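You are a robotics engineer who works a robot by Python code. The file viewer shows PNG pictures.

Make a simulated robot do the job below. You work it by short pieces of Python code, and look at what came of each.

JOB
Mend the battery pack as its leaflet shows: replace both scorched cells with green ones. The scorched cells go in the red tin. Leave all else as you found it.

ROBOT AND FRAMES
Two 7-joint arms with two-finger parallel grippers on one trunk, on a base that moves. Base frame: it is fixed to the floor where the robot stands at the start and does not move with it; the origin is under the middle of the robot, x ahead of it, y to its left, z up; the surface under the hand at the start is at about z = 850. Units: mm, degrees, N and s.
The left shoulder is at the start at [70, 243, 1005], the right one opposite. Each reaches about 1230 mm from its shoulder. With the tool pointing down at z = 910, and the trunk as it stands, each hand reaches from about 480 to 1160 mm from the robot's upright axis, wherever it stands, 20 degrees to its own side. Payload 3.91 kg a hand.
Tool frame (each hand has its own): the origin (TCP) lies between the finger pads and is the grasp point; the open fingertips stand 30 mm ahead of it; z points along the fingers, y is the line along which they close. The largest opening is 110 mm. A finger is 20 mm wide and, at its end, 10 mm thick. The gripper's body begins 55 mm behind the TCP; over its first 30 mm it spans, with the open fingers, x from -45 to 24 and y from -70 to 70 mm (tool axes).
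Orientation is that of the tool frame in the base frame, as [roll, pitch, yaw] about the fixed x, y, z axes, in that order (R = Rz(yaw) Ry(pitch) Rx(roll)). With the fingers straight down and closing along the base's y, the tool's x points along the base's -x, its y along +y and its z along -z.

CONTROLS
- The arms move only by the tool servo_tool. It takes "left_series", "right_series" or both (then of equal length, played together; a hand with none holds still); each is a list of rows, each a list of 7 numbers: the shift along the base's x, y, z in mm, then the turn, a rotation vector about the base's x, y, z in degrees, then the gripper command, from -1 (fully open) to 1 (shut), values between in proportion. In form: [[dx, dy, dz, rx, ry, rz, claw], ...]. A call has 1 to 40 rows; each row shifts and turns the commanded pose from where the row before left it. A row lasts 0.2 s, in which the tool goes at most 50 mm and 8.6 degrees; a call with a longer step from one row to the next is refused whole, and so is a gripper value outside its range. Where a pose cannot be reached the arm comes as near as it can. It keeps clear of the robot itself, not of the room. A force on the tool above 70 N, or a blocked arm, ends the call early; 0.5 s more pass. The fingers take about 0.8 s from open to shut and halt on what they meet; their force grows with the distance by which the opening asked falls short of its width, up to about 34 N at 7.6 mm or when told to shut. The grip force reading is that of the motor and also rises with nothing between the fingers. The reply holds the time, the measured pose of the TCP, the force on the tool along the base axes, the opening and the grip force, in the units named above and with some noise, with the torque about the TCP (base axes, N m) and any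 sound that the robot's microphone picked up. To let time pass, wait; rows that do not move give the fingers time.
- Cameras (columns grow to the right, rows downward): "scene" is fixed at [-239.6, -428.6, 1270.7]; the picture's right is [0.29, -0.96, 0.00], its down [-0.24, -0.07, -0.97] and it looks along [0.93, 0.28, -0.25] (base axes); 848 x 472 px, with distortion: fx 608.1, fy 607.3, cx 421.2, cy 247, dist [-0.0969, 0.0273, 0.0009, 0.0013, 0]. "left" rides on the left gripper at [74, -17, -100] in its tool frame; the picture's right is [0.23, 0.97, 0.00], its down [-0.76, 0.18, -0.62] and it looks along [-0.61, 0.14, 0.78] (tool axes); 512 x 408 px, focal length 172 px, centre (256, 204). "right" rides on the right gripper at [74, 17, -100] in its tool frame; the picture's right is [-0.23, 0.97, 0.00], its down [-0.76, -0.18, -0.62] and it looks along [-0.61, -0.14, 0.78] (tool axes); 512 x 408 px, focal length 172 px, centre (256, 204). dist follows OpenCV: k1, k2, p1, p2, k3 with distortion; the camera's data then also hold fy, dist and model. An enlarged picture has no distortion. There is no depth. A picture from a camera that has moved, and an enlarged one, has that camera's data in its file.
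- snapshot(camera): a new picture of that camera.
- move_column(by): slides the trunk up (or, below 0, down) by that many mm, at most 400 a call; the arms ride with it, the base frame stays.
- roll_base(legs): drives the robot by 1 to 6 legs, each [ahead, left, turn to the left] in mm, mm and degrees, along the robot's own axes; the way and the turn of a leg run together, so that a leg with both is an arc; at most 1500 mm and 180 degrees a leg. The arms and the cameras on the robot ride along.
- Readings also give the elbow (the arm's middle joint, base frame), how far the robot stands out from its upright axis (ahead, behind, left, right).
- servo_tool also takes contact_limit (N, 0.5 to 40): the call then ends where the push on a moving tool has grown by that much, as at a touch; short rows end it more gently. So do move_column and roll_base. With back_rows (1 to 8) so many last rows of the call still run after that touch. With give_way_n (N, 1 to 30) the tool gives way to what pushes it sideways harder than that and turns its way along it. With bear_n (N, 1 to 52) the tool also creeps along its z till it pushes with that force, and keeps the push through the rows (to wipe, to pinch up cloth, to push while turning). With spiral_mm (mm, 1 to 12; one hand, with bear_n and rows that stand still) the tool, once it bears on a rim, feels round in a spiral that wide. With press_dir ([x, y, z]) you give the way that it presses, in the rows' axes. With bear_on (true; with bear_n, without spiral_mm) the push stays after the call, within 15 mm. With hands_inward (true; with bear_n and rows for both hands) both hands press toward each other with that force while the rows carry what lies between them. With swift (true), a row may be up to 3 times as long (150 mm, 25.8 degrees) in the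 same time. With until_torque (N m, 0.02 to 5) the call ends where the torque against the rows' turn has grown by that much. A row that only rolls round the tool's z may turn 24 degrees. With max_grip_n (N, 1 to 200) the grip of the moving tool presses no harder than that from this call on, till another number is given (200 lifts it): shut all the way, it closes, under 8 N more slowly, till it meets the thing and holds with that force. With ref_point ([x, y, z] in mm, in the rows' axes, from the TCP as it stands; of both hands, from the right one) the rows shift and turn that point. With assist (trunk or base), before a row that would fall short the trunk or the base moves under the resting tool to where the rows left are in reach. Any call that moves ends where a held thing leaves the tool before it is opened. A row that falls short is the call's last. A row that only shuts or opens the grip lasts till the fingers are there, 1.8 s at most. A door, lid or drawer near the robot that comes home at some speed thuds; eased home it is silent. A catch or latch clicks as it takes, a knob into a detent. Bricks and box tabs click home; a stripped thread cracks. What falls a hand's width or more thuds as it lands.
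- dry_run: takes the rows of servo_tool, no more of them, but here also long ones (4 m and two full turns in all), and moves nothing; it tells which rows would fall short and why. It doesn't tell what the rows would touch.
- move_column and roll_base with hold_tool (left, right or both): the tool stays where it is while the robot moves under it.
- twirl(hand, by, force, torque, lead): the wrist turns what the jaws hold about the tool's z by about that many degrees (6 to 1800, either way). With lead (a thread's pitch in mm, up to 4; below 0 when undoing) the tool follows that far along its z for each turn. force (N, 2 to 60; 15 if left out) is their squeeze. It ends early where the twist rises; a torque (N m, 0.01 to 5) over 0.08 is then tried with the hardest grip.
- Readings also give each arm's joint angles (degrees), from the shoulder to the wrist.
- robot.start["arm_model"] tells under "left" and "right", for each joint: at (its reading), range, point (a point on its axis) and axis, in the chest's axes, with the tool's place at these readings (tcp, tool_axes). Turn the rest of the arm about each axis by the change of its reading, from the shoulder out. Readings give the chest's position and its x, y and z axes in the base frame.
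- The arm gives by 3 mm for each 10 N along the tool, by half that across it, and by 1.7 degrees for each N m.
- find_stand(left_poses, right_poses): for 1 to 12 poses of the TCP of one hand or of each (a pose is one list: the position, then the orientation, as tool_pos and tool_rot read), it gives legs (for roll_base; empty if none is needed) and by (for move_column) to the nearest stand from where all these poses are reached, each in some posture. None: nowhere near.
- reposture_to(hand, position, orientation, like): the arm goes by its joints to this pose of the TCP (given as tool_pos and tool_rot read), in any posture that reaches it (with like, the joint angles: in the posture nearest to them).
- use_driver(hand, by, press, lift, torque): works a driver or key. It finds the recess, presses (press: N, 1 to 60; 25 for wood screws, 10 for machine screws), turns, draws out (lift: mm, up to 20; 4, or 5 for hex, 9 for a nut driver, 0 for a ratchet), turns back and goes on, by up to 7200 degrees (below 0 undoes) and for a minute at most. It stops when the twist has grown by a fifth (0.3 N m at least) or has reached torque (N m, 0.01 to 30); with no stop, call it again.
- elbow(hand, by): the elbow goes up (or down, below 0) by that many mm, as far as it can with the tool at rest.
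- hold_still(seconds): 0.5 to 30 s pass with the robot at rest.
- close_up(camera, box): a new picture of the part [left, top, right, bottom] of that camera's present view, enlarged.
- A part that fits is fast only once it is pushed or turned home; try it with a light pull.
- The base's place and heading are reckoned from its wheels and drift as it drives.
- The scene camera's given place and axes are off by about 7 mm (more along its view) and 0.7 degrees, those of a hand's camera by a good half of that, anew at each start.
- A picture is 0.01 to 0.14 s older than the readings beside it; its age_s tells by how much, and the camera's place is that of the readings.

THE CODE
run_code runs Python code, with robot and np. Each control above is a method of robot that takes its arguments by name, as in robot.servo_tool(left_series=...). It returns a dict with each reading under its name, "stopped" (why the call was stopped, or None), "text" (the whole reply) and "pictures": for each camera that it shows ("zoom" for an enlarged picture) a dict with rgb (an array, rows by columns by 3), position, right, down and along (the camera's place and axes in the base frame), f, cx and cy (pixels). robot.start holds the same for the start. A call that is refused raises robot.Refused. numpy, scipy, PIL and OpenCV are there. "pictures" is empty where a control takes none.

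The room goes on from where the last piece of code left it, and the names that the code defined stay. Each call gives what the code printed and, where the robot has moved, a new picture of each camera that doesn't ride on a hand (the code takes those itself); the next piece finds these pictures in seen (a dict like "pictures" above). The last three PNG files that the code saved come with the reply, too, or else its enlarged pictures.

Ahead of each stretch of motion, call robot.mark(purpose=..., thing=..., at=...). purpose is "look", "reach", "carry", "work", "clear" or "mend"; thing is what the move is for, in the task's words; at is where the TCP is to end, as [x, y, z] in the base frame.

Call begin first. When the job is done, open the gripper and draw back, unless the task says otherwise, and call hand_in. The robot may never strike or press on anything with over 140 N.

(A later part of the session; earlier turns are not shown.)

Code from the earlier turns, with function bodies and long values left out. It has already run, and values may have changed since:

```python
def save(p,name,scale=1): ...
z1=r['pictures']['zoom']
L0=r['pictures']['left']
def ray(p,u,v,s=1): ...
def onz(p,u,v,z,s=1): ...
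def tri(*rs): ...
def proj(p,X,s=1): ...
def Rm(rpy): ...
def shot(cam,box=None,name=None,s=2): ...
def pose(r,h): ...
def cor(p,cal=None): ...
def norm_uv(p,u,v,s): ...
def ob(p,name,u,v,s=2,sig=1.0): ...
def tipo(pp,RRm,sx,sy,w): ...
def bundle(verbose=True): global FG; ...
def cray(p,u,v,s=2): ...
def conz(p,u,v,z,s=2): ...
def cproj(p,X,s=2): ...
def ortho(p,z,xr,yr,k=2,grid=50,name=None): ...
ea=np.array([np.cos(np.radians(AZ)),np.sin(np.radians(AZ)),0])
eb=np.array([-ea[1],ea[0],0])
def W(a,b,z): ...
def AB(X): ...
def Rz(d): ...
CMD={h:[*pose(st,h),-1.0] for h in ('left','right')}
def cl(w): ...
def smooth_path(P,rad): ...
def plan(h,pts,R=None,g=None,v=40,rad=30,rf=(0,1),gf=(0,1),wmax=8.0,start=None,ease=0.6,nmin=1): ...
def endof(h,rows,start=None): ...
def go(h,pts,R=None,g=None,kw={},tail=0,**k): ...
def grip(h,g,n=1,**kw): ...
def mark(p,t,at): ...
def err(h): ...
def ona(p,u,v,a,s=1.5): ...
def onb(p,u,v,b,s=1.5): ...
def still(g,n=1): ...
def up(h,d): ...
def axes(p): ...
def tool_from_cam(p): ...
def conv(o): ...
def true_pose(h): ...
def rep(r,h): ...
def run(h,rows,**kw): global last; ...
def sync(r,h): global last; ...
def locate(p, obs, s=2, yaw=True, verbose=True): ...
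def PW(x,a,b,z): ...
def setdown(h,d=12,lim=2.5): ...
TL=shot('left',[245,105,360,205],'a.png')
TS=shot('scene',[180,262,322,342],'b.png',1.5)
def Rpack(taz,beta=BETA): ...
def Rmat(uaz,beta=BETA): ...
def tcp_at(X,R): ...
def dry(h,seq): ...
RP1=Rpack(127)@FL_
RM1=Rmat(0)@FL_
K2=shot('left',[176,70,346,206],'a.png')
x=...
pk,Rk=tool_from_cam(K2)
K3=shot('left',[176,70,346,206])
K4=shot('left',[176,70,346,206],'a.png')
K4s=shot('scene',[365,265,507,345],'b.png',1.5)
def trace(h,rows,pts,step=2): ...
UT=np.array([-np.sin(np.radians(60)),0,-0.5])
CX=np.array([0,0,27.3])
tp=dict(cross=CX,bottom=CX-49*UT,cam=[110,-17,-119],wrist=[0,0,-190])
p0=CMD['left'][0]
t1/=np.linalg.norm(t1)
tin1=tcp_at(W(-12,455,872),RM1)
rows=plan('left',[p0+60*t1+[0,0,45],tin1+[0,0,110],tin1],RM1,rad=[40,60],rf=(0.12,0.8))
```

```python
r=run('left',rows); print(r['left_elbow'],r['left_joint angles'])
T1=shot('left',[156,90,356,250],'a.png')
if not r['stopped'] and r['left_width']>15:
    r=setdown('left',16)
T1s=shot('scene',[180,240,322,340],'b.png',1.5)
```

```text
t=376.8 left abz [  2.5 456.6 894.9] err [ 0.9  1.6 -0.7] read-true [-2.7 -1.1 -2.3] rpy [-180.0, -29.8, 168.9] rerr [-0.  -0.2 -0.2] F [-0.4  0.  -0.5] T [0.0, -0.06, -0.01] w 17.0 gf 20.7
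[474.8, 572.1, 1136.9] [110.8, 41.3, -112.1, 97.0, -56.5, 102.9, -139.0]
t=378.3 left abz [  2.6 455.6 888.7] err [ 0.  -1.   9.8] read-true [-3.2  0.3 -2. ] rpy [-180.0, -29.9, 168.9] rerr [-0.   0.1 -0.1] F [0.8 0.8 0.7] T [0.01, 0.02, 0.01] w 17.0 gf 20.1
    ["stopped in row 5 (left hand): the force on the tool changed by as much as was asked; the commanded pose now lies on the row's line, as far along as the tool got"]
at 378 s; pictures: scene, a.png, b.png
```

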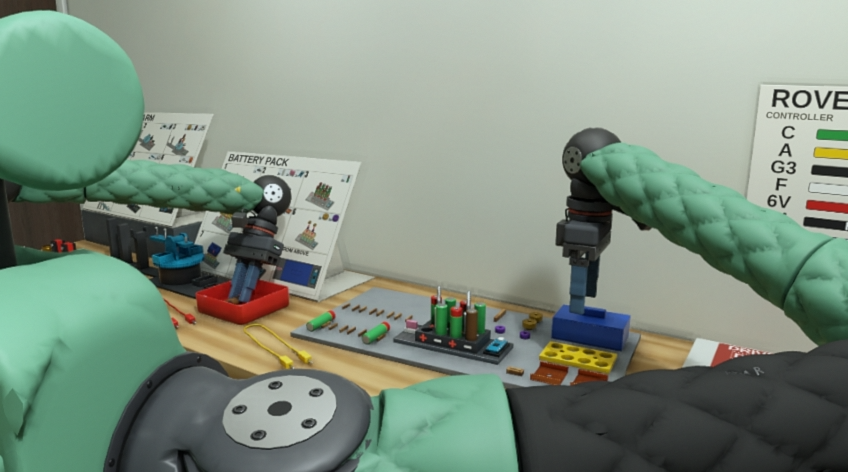

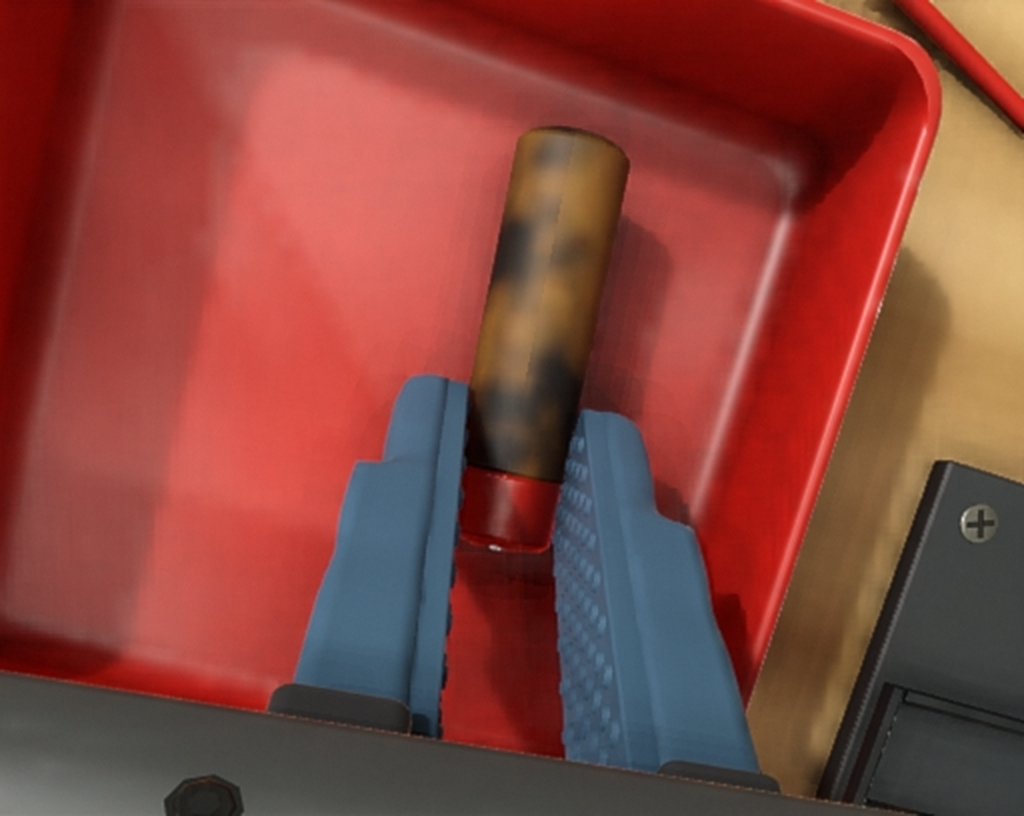

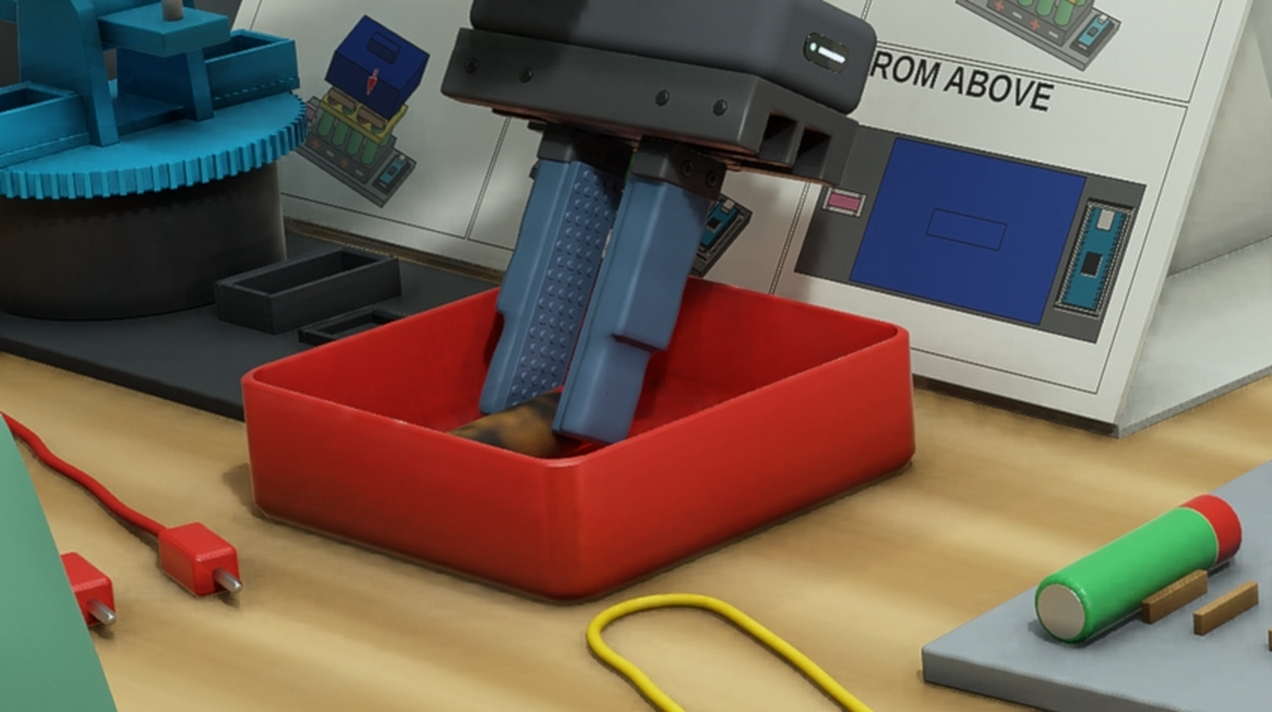

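```python
mark('clear','left scorched cell',up('left',60))
grip('left',cl(30))
g2t=tcp_at(W(-14.5,238.5,869.5),RM1)
mark('reach','green cell',g2t)
r=go('left',[up('left',75),g2t+[0,0,70],g2t+[0,0,20]],RM1,cl(34),rad=[35,35])
K5=shot('left',[176,80,346,216],'a.png')
K5s=shot('scene',[270,280,412,360],'b.png',1.5)
```

```text
t=378.9 left abz [  1.8 456.4 888.9] err [-0.7  0.8  0.2] read-true [-0.7 -0.3 -2.3] rpy [179.9, -29.9, 169.0] rerr [ 0.  -0.   0.1] F [ 0.1 -0.4  0.3] T [0.02, 0.0, 0.04] w 30.1 gf 0.1
t=382.1 left abz [  1.3 239.  912.6] err [ 2.1  0.5 -0.6] read-true [-2.1 -0.2 -1.9] rpy [-179.8, -29.9, 169.2] rerr [-0.1 -0.1 -0. ] F [-0.5  0.  -0.6] T [-0.01, 0.0, -0.02] w 33.7 gf 0.0
at 382 s; pictures: scene, a.png, b.png
```

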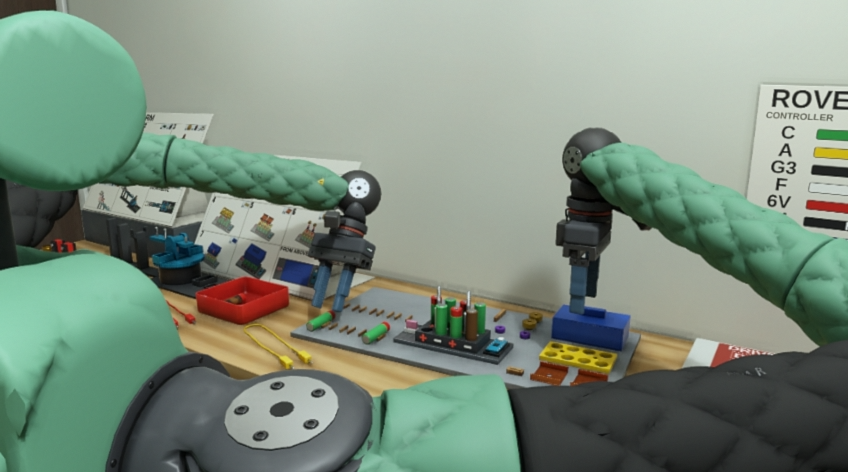

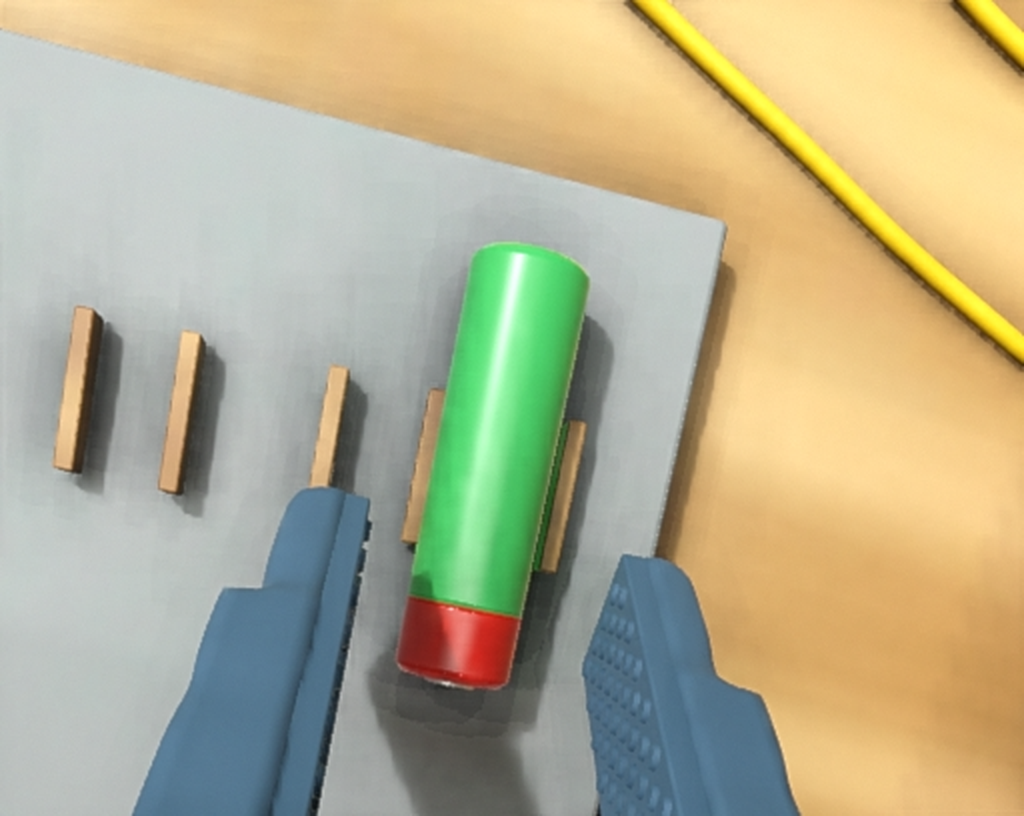

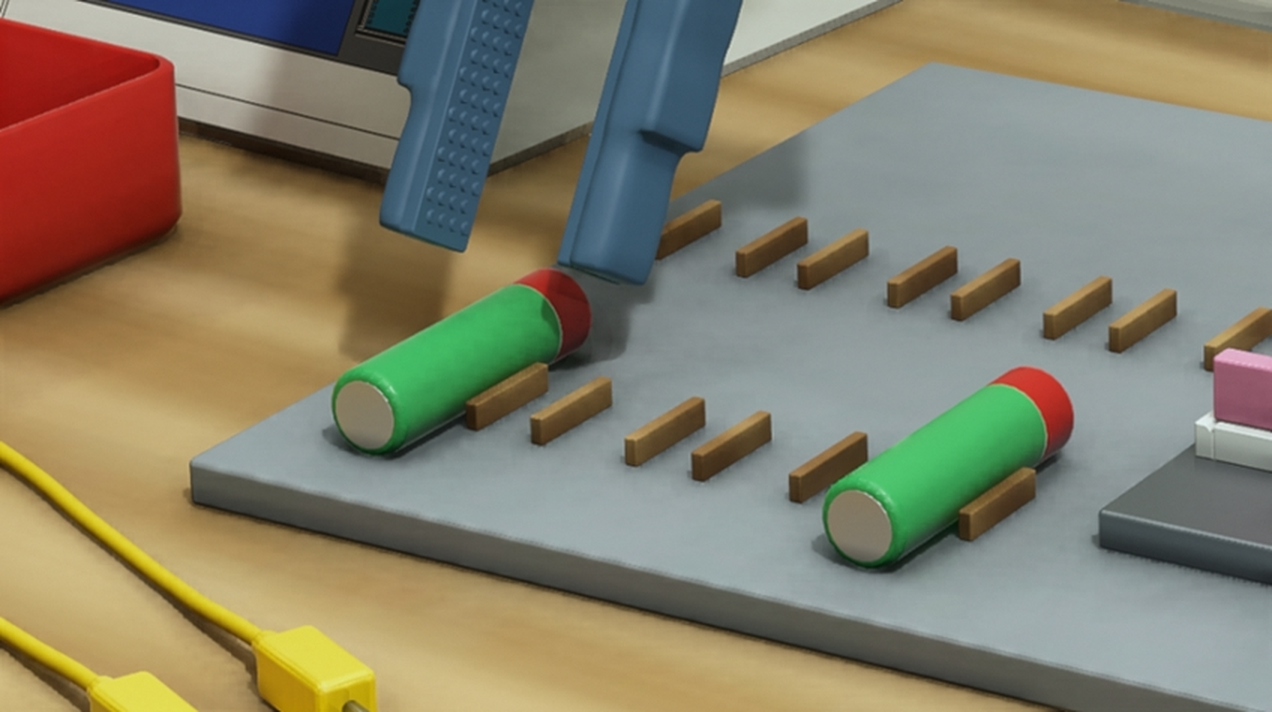

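```python
pk,Rk=tool_from_cam(K5)
def tipX(pk,Rk,sx,sy,w): return pk+Rk@np.array([sx*9.7,sy*(w/2+1.3),30.1])
pr=[cproj(K5s,tipX(pk,Rk,sx,sy,33.7),1.5) for sx,sy in((-1,1),(1,1),(1,-1))]; print(pr)
d=(np.array(pr[0])-[465,251]+np.array(pr[2])-[557,264])/2; print('px offset',d)
for nm,a_,b_ in (('mat',(727,222),(191,463)),('rail near R',(430,390),(470,403)),('rail2 near',(340,367),(535,418)),('rail far',(410,543),(545,364))):
    X,e=tri(cray(K5,*a_),cray(K5s,*(np.array(b_)+d),1.5)); print(nm,AB(X),e)
for z in (869,870):
    print(z,[AB(conz(K5,*uv,z)) for uv in ((472,262),(590,281),(409,597),(522,616),(398,660),(509,680))])
print('ends',AB(conz(K5,528,243,876)),AB(conz(K5,455,686,871)))
```

```text
[array([469. , 247.7]), array([416.7, 229. ]), array([564.7, 258.1])]
px offset [ 5.8 -4.6]
mat [-79.2 269.5 860.8] [0.4 0.4]
rail near R [-42.5 227.8 867.6] [0.8 0.8]
rail2 near [-42.6 213.1 867.3] [0.1 0.1]
rail far [-18.4 228.3 867.1] [0.1 0.1]
869 [array([-61.5, 229.9, 869. ]), array([-63. , 248.3, 869. ]), array([-10.1, 229.7, 869. ]), array([-10.6, 248.1, 869. ]), array([  0.1, 229.8, 869. ]), array([ -0. , 248.1, 869. ])]
870 [array([-61.2, 229.8, 870. ]), array([-62.7, 248.1, 870. ]), array([-10.1, 229.7, 870. ]), array([-10.6, 248. , 870. ]), array([  0. , 229.8, 870. ]), array([ -0.1, 248. , 870. ])]
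ends [-63.9 237.1 876. ] [  2.4 239.4 871. ]
at 382 s; pictures: none, as the robot has not moved
```

```python
g2t=tcp_at(W(-12.8,238.9,869.8),RM1)
r=go('left',[g2t],RM1,v=5,ease=0.3,kw=dict(contact_limit=4))
K6=shot('left',[176,80,346,216],'a.png')
K6s=shot('scene',[270,280,412,360],'b.png',1.5)
```

```text
t=383.5 left abz [  2.7 239.6 893.6] err [1.9 0.7 0.2] read-true [-4.9 -0.2 -2.7] rpy [-179.8, -29.9, 169.2] rerr [-0.1 -0.1 -0. ] F [ 0.1 -0.2  0.6] T [0.04, -0.01, 0.03] w 33.7 gf 0.1
at 383 s; pictures: scene, a.png, b.png
```

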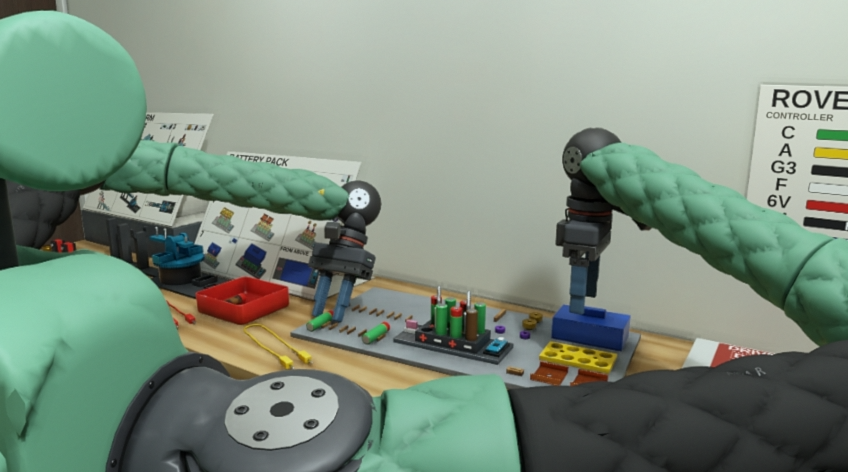

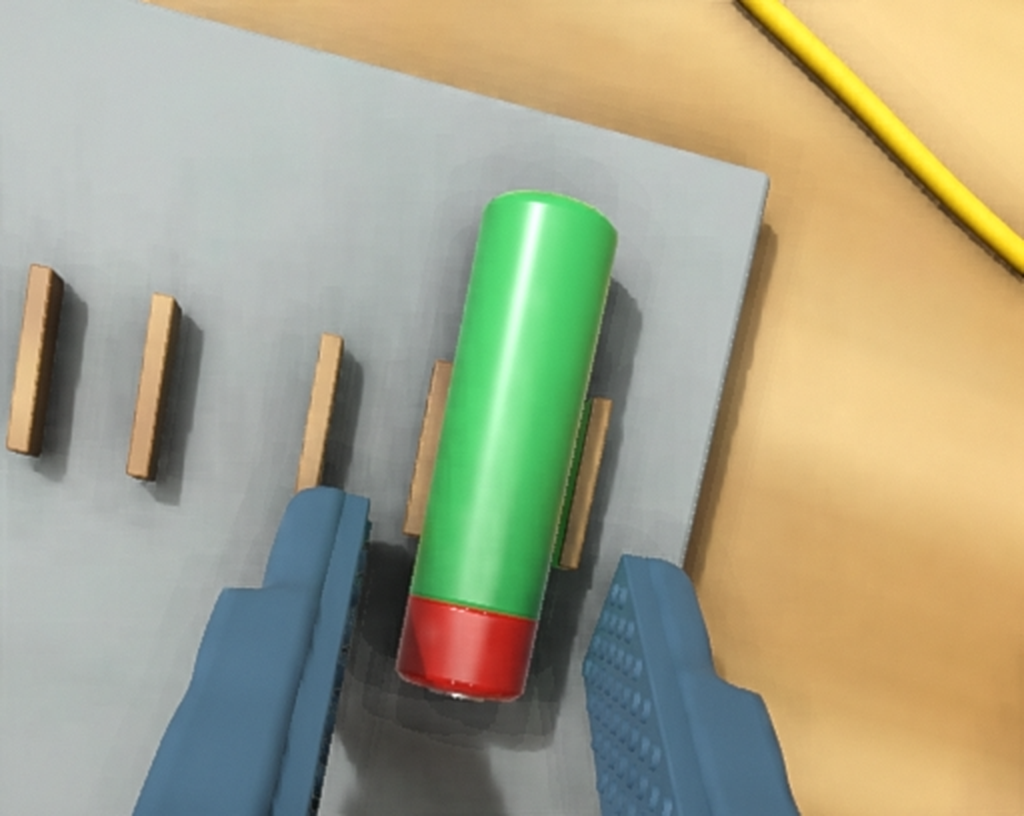

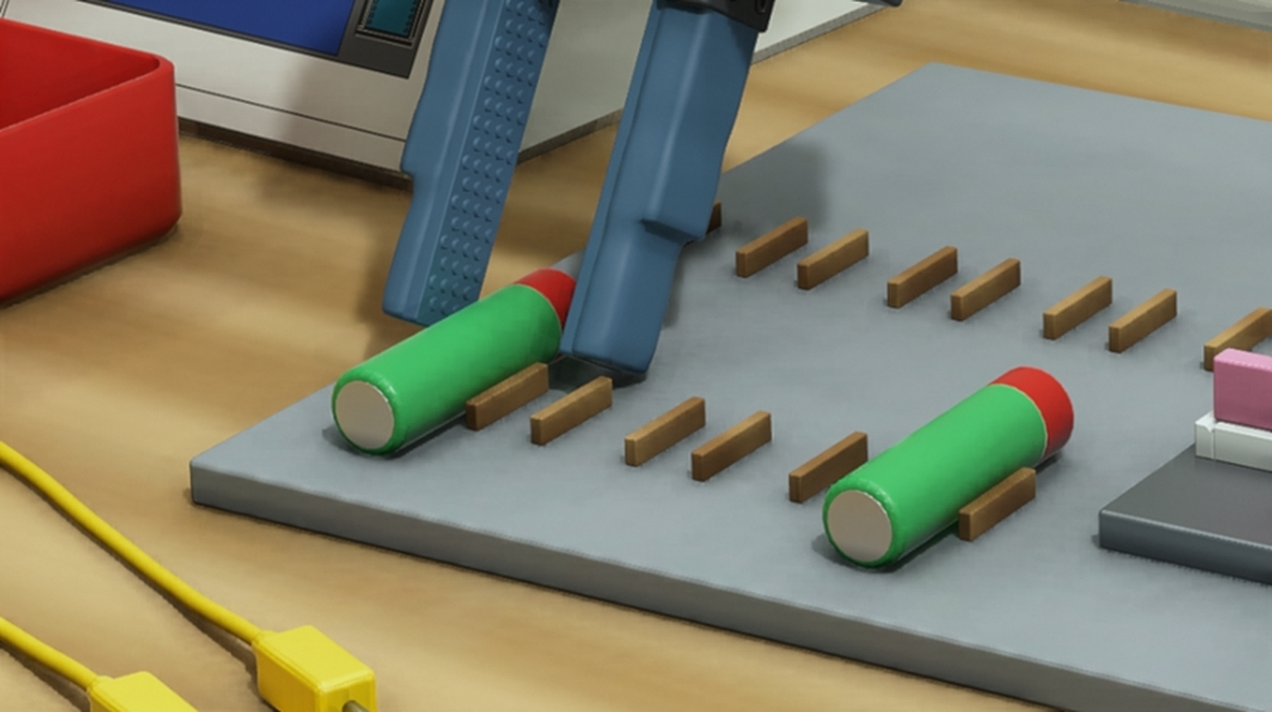

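```python
pk,Rk=tool_from_cam(K6)
e1,e2=conz(K6,411,595,870),conz(K6,540,618,870); print('width',np.linalg.norm(e1-e2),'ring in tool',Rk.T@((e1+e2)/2-pk))
r=grip('left',1,max_grip_n=30)
K7=shot('left',[176,70,346,206],'a.png')
save(K3,'b.png',2)
```

```text
width 18.599089974032015 ring in tool [-1.3 -0.8 26.5]
t=384.6 left abz [  1.8 240.3 894. ] err [-0.9  0.7  0.4] read-true [-4.3 -0.7 -2.6] rpy [-179.9, -30.0, 169.2] rerr [0.  0.2 0. ] F [ 0.3 -0.1  0.2] T [-0.01, -0.04, -0.01] w 16.8 gf 29.6
at 385 s; pictures: scene, a.png, b.png
```

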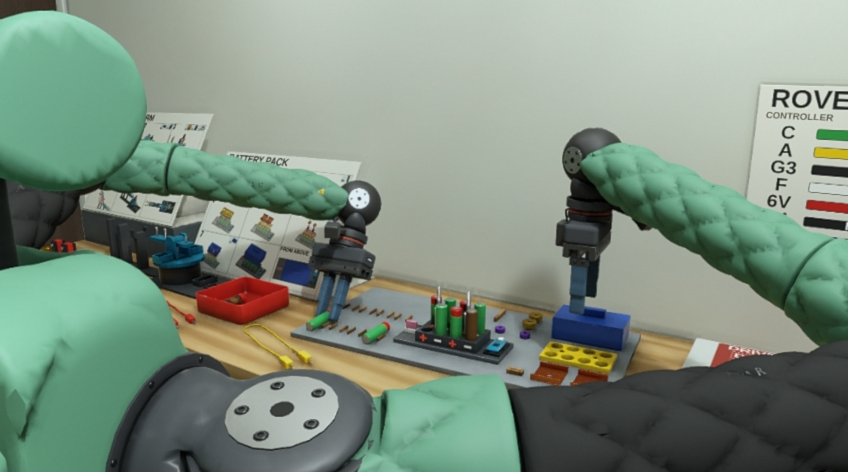

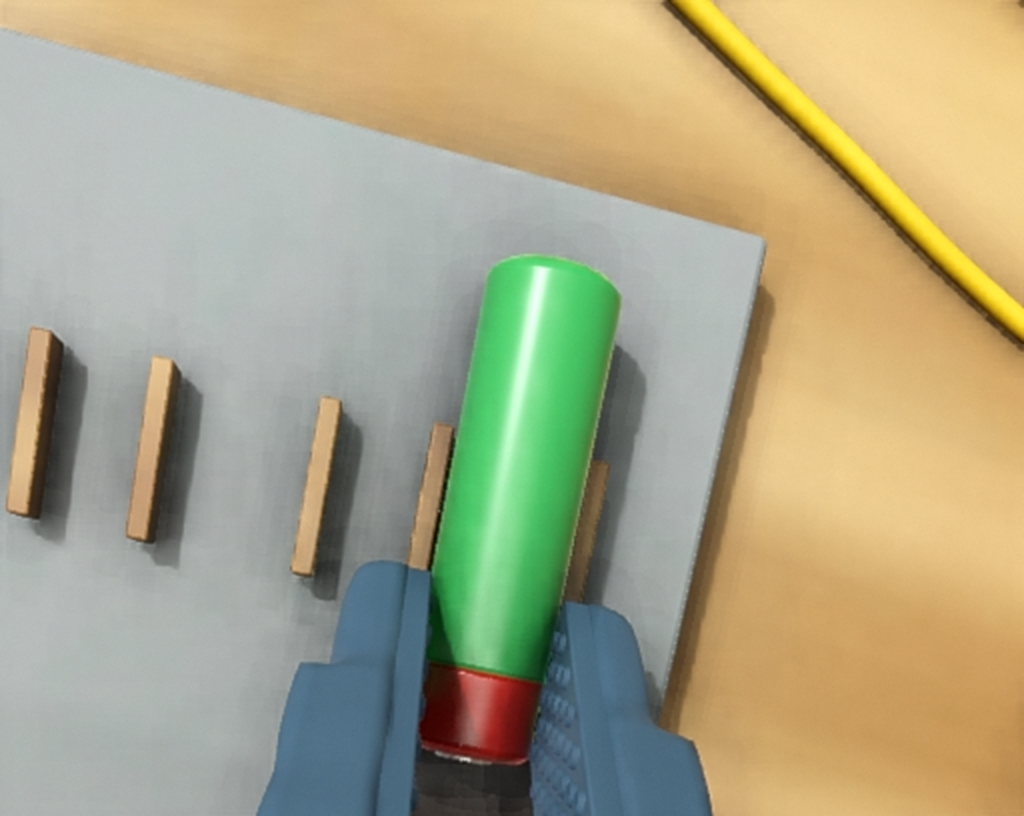

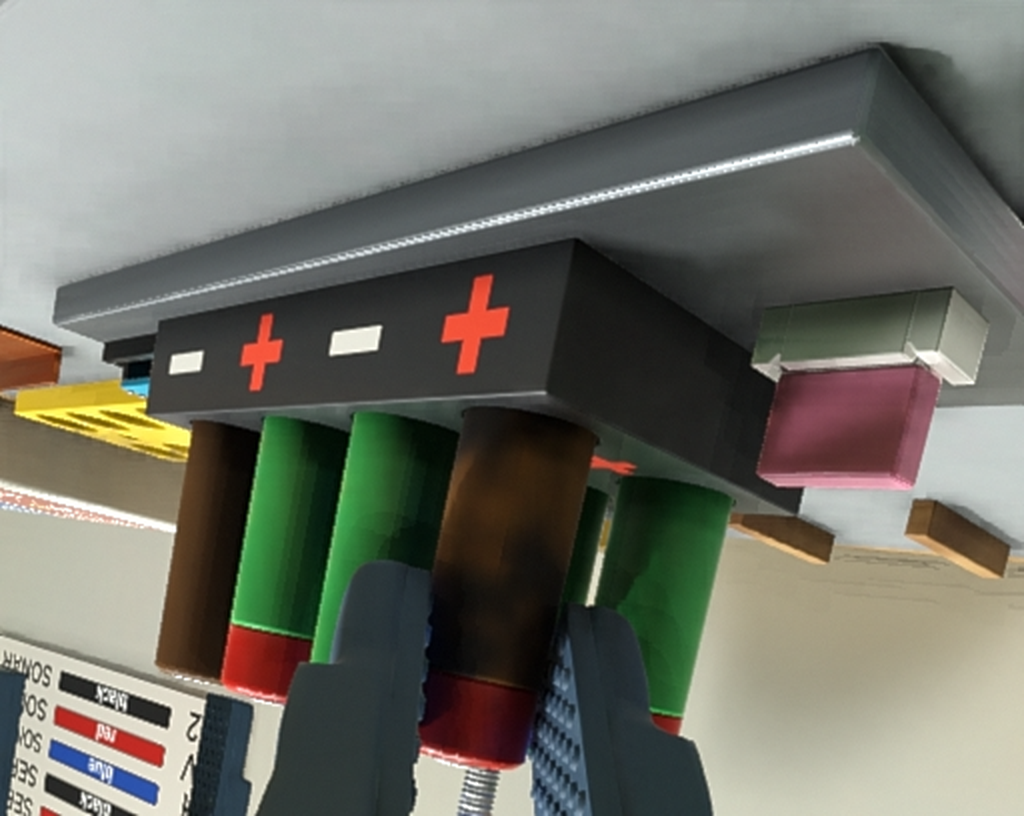

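```python
hov=tcp_at(W(-17,38.2,942),RP1)
mark('carry','green cell',tcp_at(W(-17,38.2,919),RP1))
rows=plan('left',[up('left',75),hov+55*t1+[0,0,22],hov+[0,0,12],hov],RP1,rad=[45,35,8],rf=(0.14,0.78))
print(len(rows),robot.dry_run(left_series=rows)['text']); trace('left',rows,tp,3)
r=run('left',rows); print(r['left_elbow'])
K8=shot('left',[176,70,346,206],'a.png')
K8s=shot('scene',[365,265,507,345],'b.png',1.5)
```

```text
26 every row is in reach
0 cross [-11.9 240.3 870.3] bottom [-60.9 240.3 870.4] cam [ -33.9  223.5 1052.1] wrist [  96.9  240.5 1058.5]
3 cross [-11.9 240.3 884.5] bottom [-60.9 240.3 884.6] cam [ -33.9  223.5 1066.3] wrist [  96.9  240.5 1072.7]
6 cross [ -8.3 239.  905.7] bottom [-56.6 242.4 898.2] cam [ -58.2  238.5 1082.6] wrist [  71.1  246.9 1107.8]
9 cross [ -8.6 222.6 935.4] bottom [-52.7 230.1 915.4] cam [ -99.2  252.2 1092.5] wrist [  20.1  250.  1149. ]
12 cross [-20.  177.8 946.5] bottom [-53.9 187.3 912.4] cam [-147.   247.4 1059.8] wrist [ -52.9  239.9 1152.2]
15 cross [-35.2 127.8 953.4] bottom [-54.9 135.3 909.1] cam [-175.6  232.9 1008.7] wrist [-116.8  230.1 1126.9]
18 cross [-42.7  82.2 958.6] bottom [-50.   85.5 910.3] cam [-176.3  208.4  964.8] wrist [-148.5  215.7 1093.6]
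21 cross [-28.   52.8 957.3] bottom [-28.   52.8 908.3] cam [-150.9  187.6  935.2] wrist [-141.2  203.1 1066. ]
24 cross [-17.6  39.  950.7] bottom [-17.6  39.  901.7] cam [-140.5  173.8  928.6] wrist [-130.8  189.3 1059.4]
26 cross [-17.   38.2 942. ] bottom [-17.   38.2 893. ] cam [-139.9  173.1  919.9] wrist [-130.3  188.5 1050.7]
t=390.2 left abz [-33.2  54.9 954.1] err [-2.  -2.1 -1.6] read-true [-2.5  0.7 -2.4] rpy [-179.6, 59.6, 116.9] rerr [0.2 0.3 0.4] F [-0.2 -0.  -0.6] T [0.02, -0.01, 0.03] w 16.8 gf 29.8
[544.3, 488.5, 1091.2]
at 390 s; pictures: scene, a.png, b.png
```

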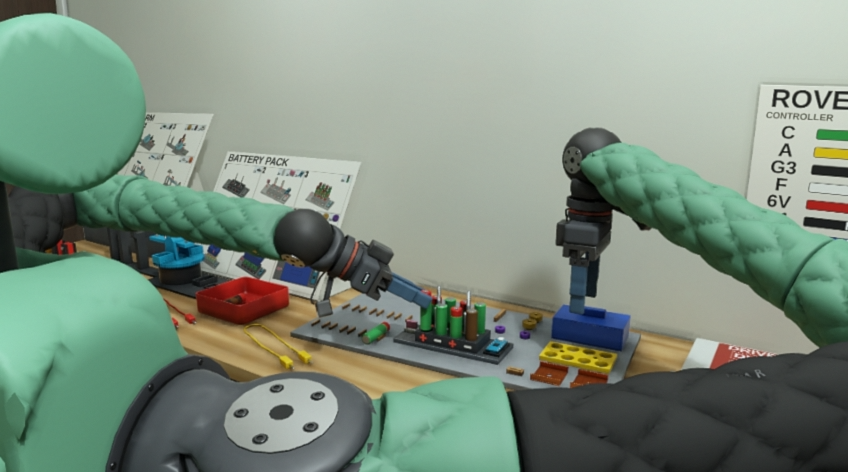

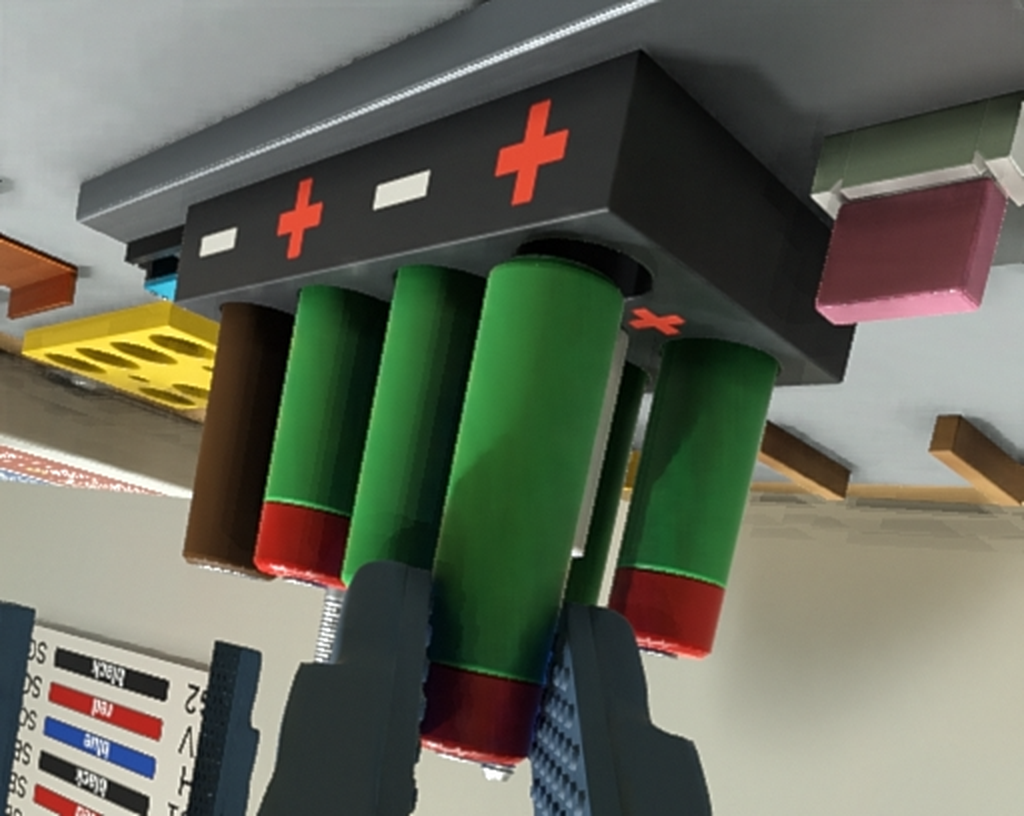

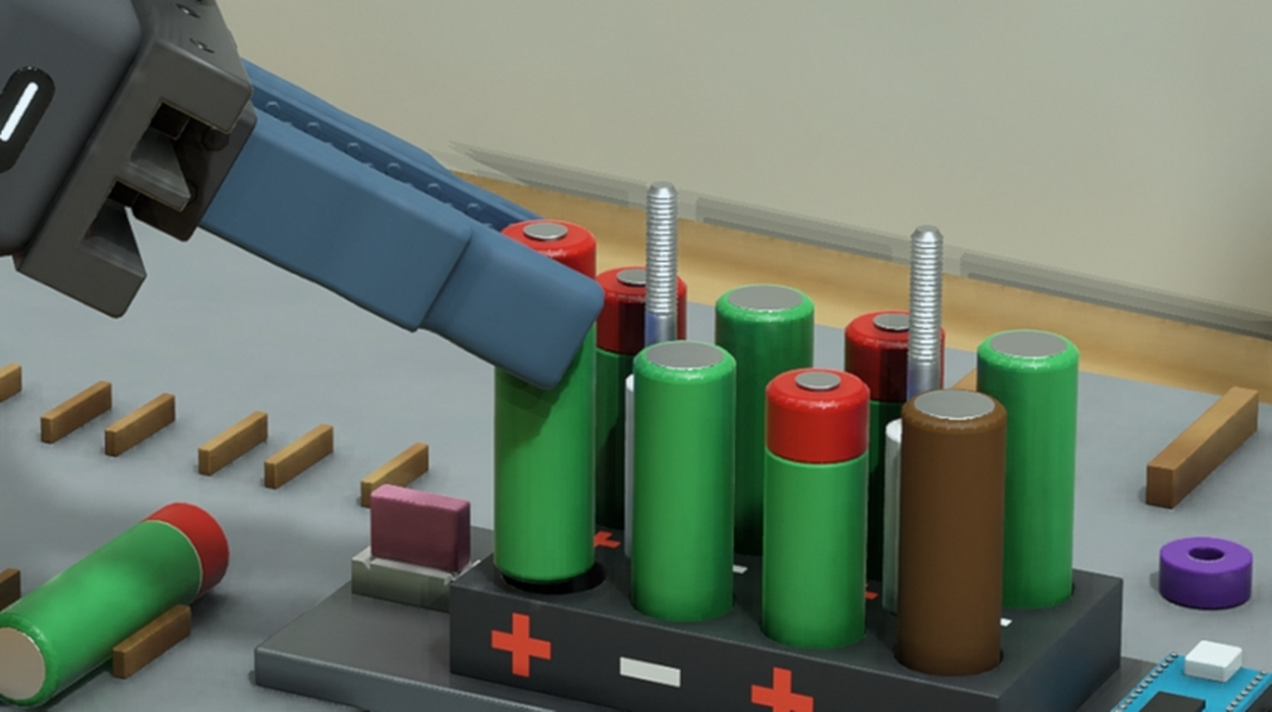

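```python
def azi(p,uv,s): o,d=cray(p,*uv,s); return np.arctan2(d[1],d[0])
def offset(views,X):
    # views: (pic,scale,[cell edges],[hole edges]) -> shift that takes the cell over the hole
    A=[];B=[]
    for p,s,ce,ho in views:
        ac=np.mean([azi(p,u,s) for u in ce]); ah=np.mean([azi(p,u,s) for u in ho]); D=np.linalg.norm((X-cor(p)['position'])[:2])
        A.append([-np.sin(ah),np.cos(ah)]); B.append((ah-ac)*D)
        print(p['cam'],'lateral',round(B[-1],2),'widths',round(abs(azi(p,ce[0],s)-azi(p,ce[1],s))*D,2),round(abs(azi(p,ho[0],s)-azi(p,ho[1],s))*D,2))
    d=np.linalg.lstsq(np.array(A),np.array(B),rcond=None)[0]; return np.array([*d,0])
X=W(-17,39,886)
d=offset([(K8s,1.5,[(494.5,560),(595,560)],[(502,573),(607,573)]),(K8,2,[(486,285),(620,305)],[(517,255),(653,283)])],X)
print('shift ab',d@ea,d@eb)
d2=offset([(K8s,1.5,[(495,380),(596,380)],[(494.5,560),(595,560)]),(K8,2,[(435,550),(565,575)],[(486,285),(620,305)])],X)
print('bottom minus upper',d2@ea,d2@eb)
d0=offset([(K4s,1.5,[(503,510),(603,510)],[(502,573),(607,573)]),(K4,2,[(487,295),(621,315)],[(505,193),(649,221)])],X); print('ref old cell',d0@ea,d0@eb)
```

```text
scene lateral -1.78 widths 18.36 19.19
left lateral 3.52 widths 18.15 18.56
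shift ab 4.6592727474993465 0.35903277887686486
scene lateral 0.13 widths 18.28 18.36
left lateral 0.03 widths 18.34 18.15
bottom minus upper -0.060960115300381784 0.10977608078677038
scene lateral -0.28 widths 18.22 19.19
left lateral 0.5 widths 18.08 19.35
ref old cell 0.6674724144957092 0.02098662150272949
at 390 s; pictures: none, as the robot has not moved
```

```python
r=go('left',[CMD['left'][0]+d*0.95+[0,0,-1.0]],v=3,tail=1)
K9=shot('left',[216,90,302,158],'a.png')
K9s=shot('scene',[365,265,507,345],'b.png',1.5)
```

```text
t=391.0 left abz [-29.3  55.5 955.4] err [-0.5  0.2  2.3] read-true [-2.7  0.7 -3.6] rpy [-179.7, 59.6, 117.0] rerr [-0.2 -0.1  0.1] F [-0.2 -0.1 -0.4] T [0.02, 0.03, 0.01] w 16.8 gf 28.9
at 391 s; pictures: scene, a.png, b.png
```

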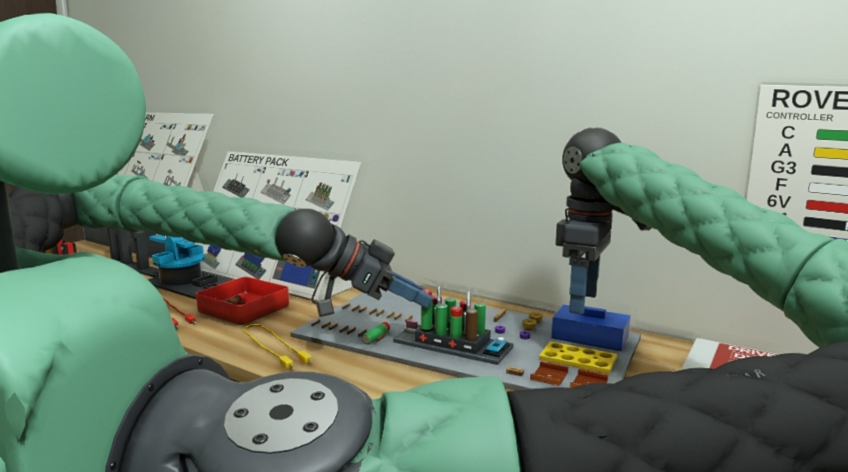

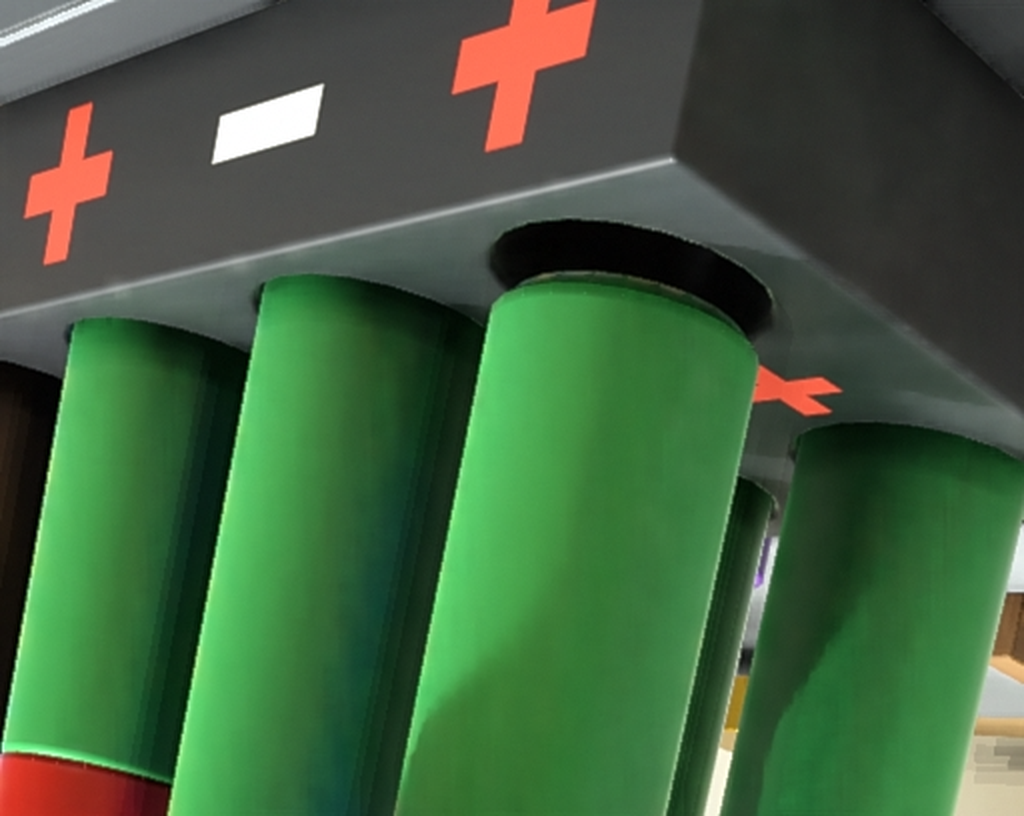

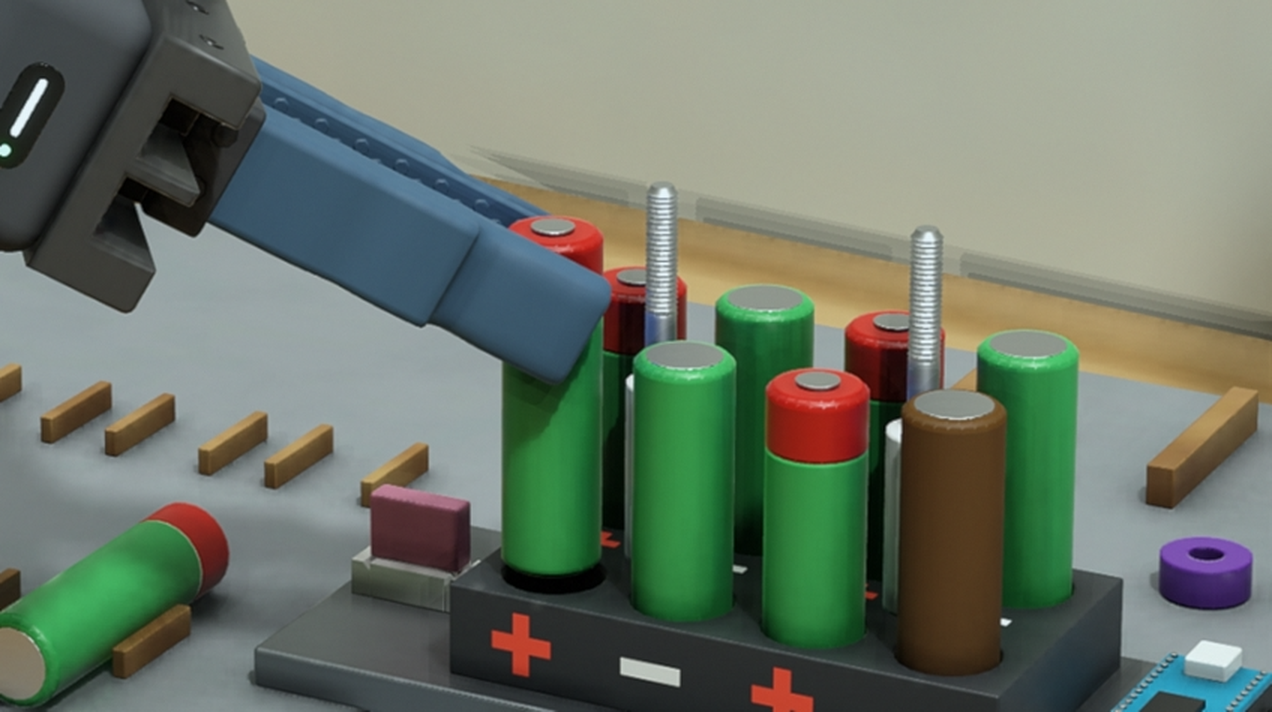

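```python
d=offset([(K9s,1.5,[(501.5,550),(601.5,550)],[(502,573),(607,573)]),(K9,2,[(488,320),(756,365)],[(489,258),(774,310)])],X)
print('shift ab',d@ea,d@eb)
p0=CMD['left'][0]
rows=[[*map(float,d+[0,0,-1]),0,0,0,1.0]]+[[0,0,-1.5,0,0,0,1.0]]*4+[[0,0,-2.5,0,0,0,1.0]]*8
r=run('left',rows,contact_limit=4)
K10=shot('left',[176,70,346,206],'a.png')
K10s=shot('scene',[365,265,507,345],'b.png',1.5)
```

```text
scene lateral -0.55 widths 18.26 19.19
left lateral -0.13 widths 18.02 19.15
shift ab 0.28077180597135165 -0.4754129576326151
t=394.0 left abz [-28.1  54.4 935.1] err [ 0.9 -0.6  6.8] read-true [-1.7 -0.1 -2.9] rpy [-179.7, 59.6, 116.9] rerr [0.2 0.  0. ] F [-0.7  0.6  0.1] T [0.01, 0.03, 0.03] w 16.8 gf 29.0
    ["stopped in row 13 (left hand): the force on the tool changed by as much as was asked; the commanded pose now lies on the row's line, as far along as the tool got"]
at 394 s; pictures: scene, a.png, b.png
```

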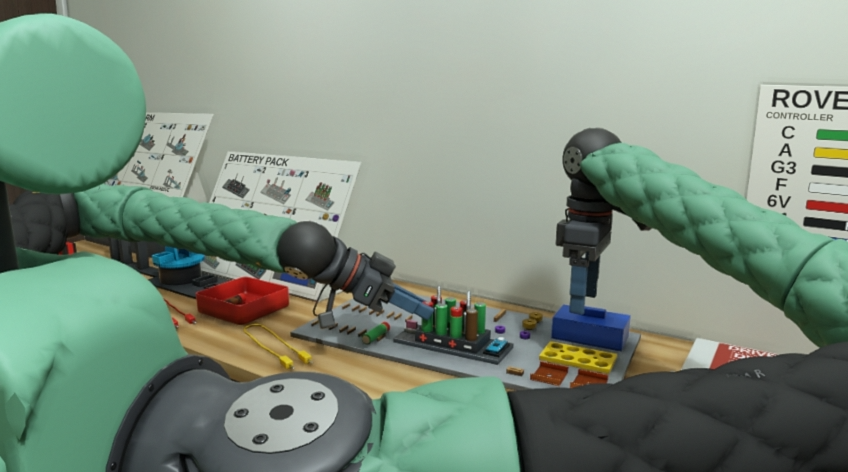

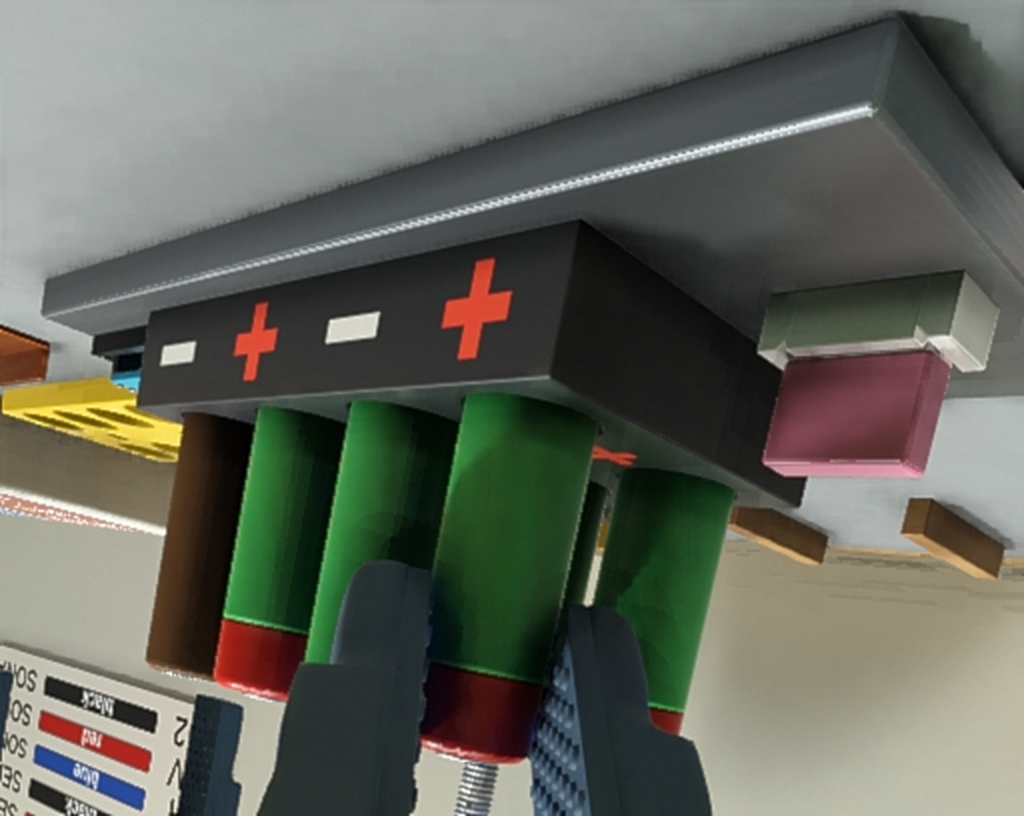

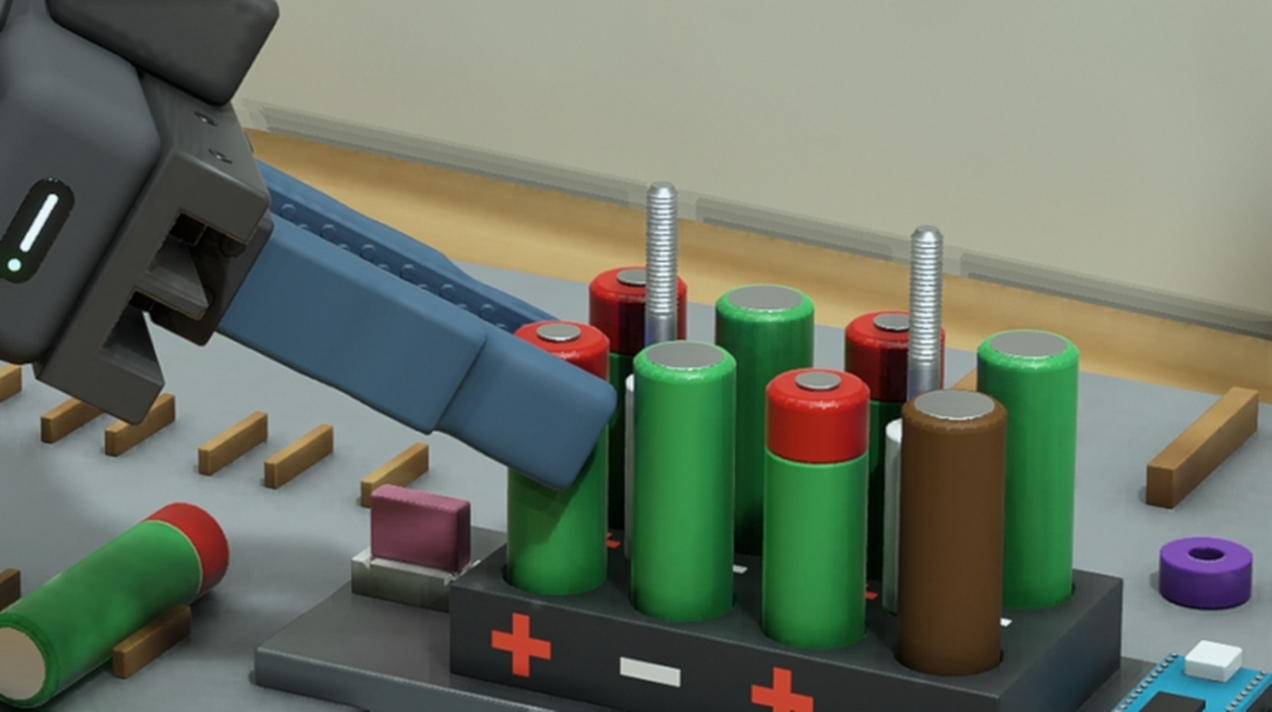

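```python
lp=np.array([495,410,1100.])
mark('clear','green cell',lp)
grip('left',cl(32))
rows=plan('left',[CMD['left'][0]-70*RP1[:,2]+[0,0,10],lp],None,rad=50)
print(robot.dry_run(left_series=rows)['text'])
r=run('left',rows); print(r['left_elbow'],r['left_joint angles'],r['stands out'])
K11s=shot('scene',[385,275,527,355],'b.png',1.5)
K11=shot('left',None,'a.png')
```

```text
t=394.6 left abz [-28.4  54.6 932.9] err [-0.3  0.2 -2.3] read-true [-2.  -1.6 -1.6] rpy [-179.4, 60.1, 117.1] rerr [-0.3 -0.  -0.1] F [ 0.4  0.3 -0.3] T [-0.01, 0.0, 0.02] w 31.9 gf 0.0
left hand would fall short: row 16, 17, 20, 23 (row 16: joint 7 at its end (1 is at the shoulder); short by 30.0 mm and 0.0 degrees; another posture of the arm reaches the last pose; with assist the robot looks for a place from which the rows are in reach)
t=401.0 left abz [-188.8  407.1 1053.9] err [  74.9 -185.8  -46.1] read-true [-2.3 -0.3 -2.3] rpy [-179.1, 60.1, 117.4] rerr [-0.2  0.1  0.1] F [-0.1  0.7  0.4] T [-0.01, 0.0, -0.01] w 31.9 gf 0.1
    ['left hand out of reach, approached as far as the arm can: row 16 (row 16: joint 7 at its end (1 is at the shoulder); short by 32.0 mm and 0.0 degrees)']
[388.1, 566.4, 696.1] [41.4, 36.4, 2.1, 140.0, -88.5, 94.6, -171.9] [709.0, 270.0, 659.0, 830.0]
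at 401 s; pictures: scene, b.png, a.png
```

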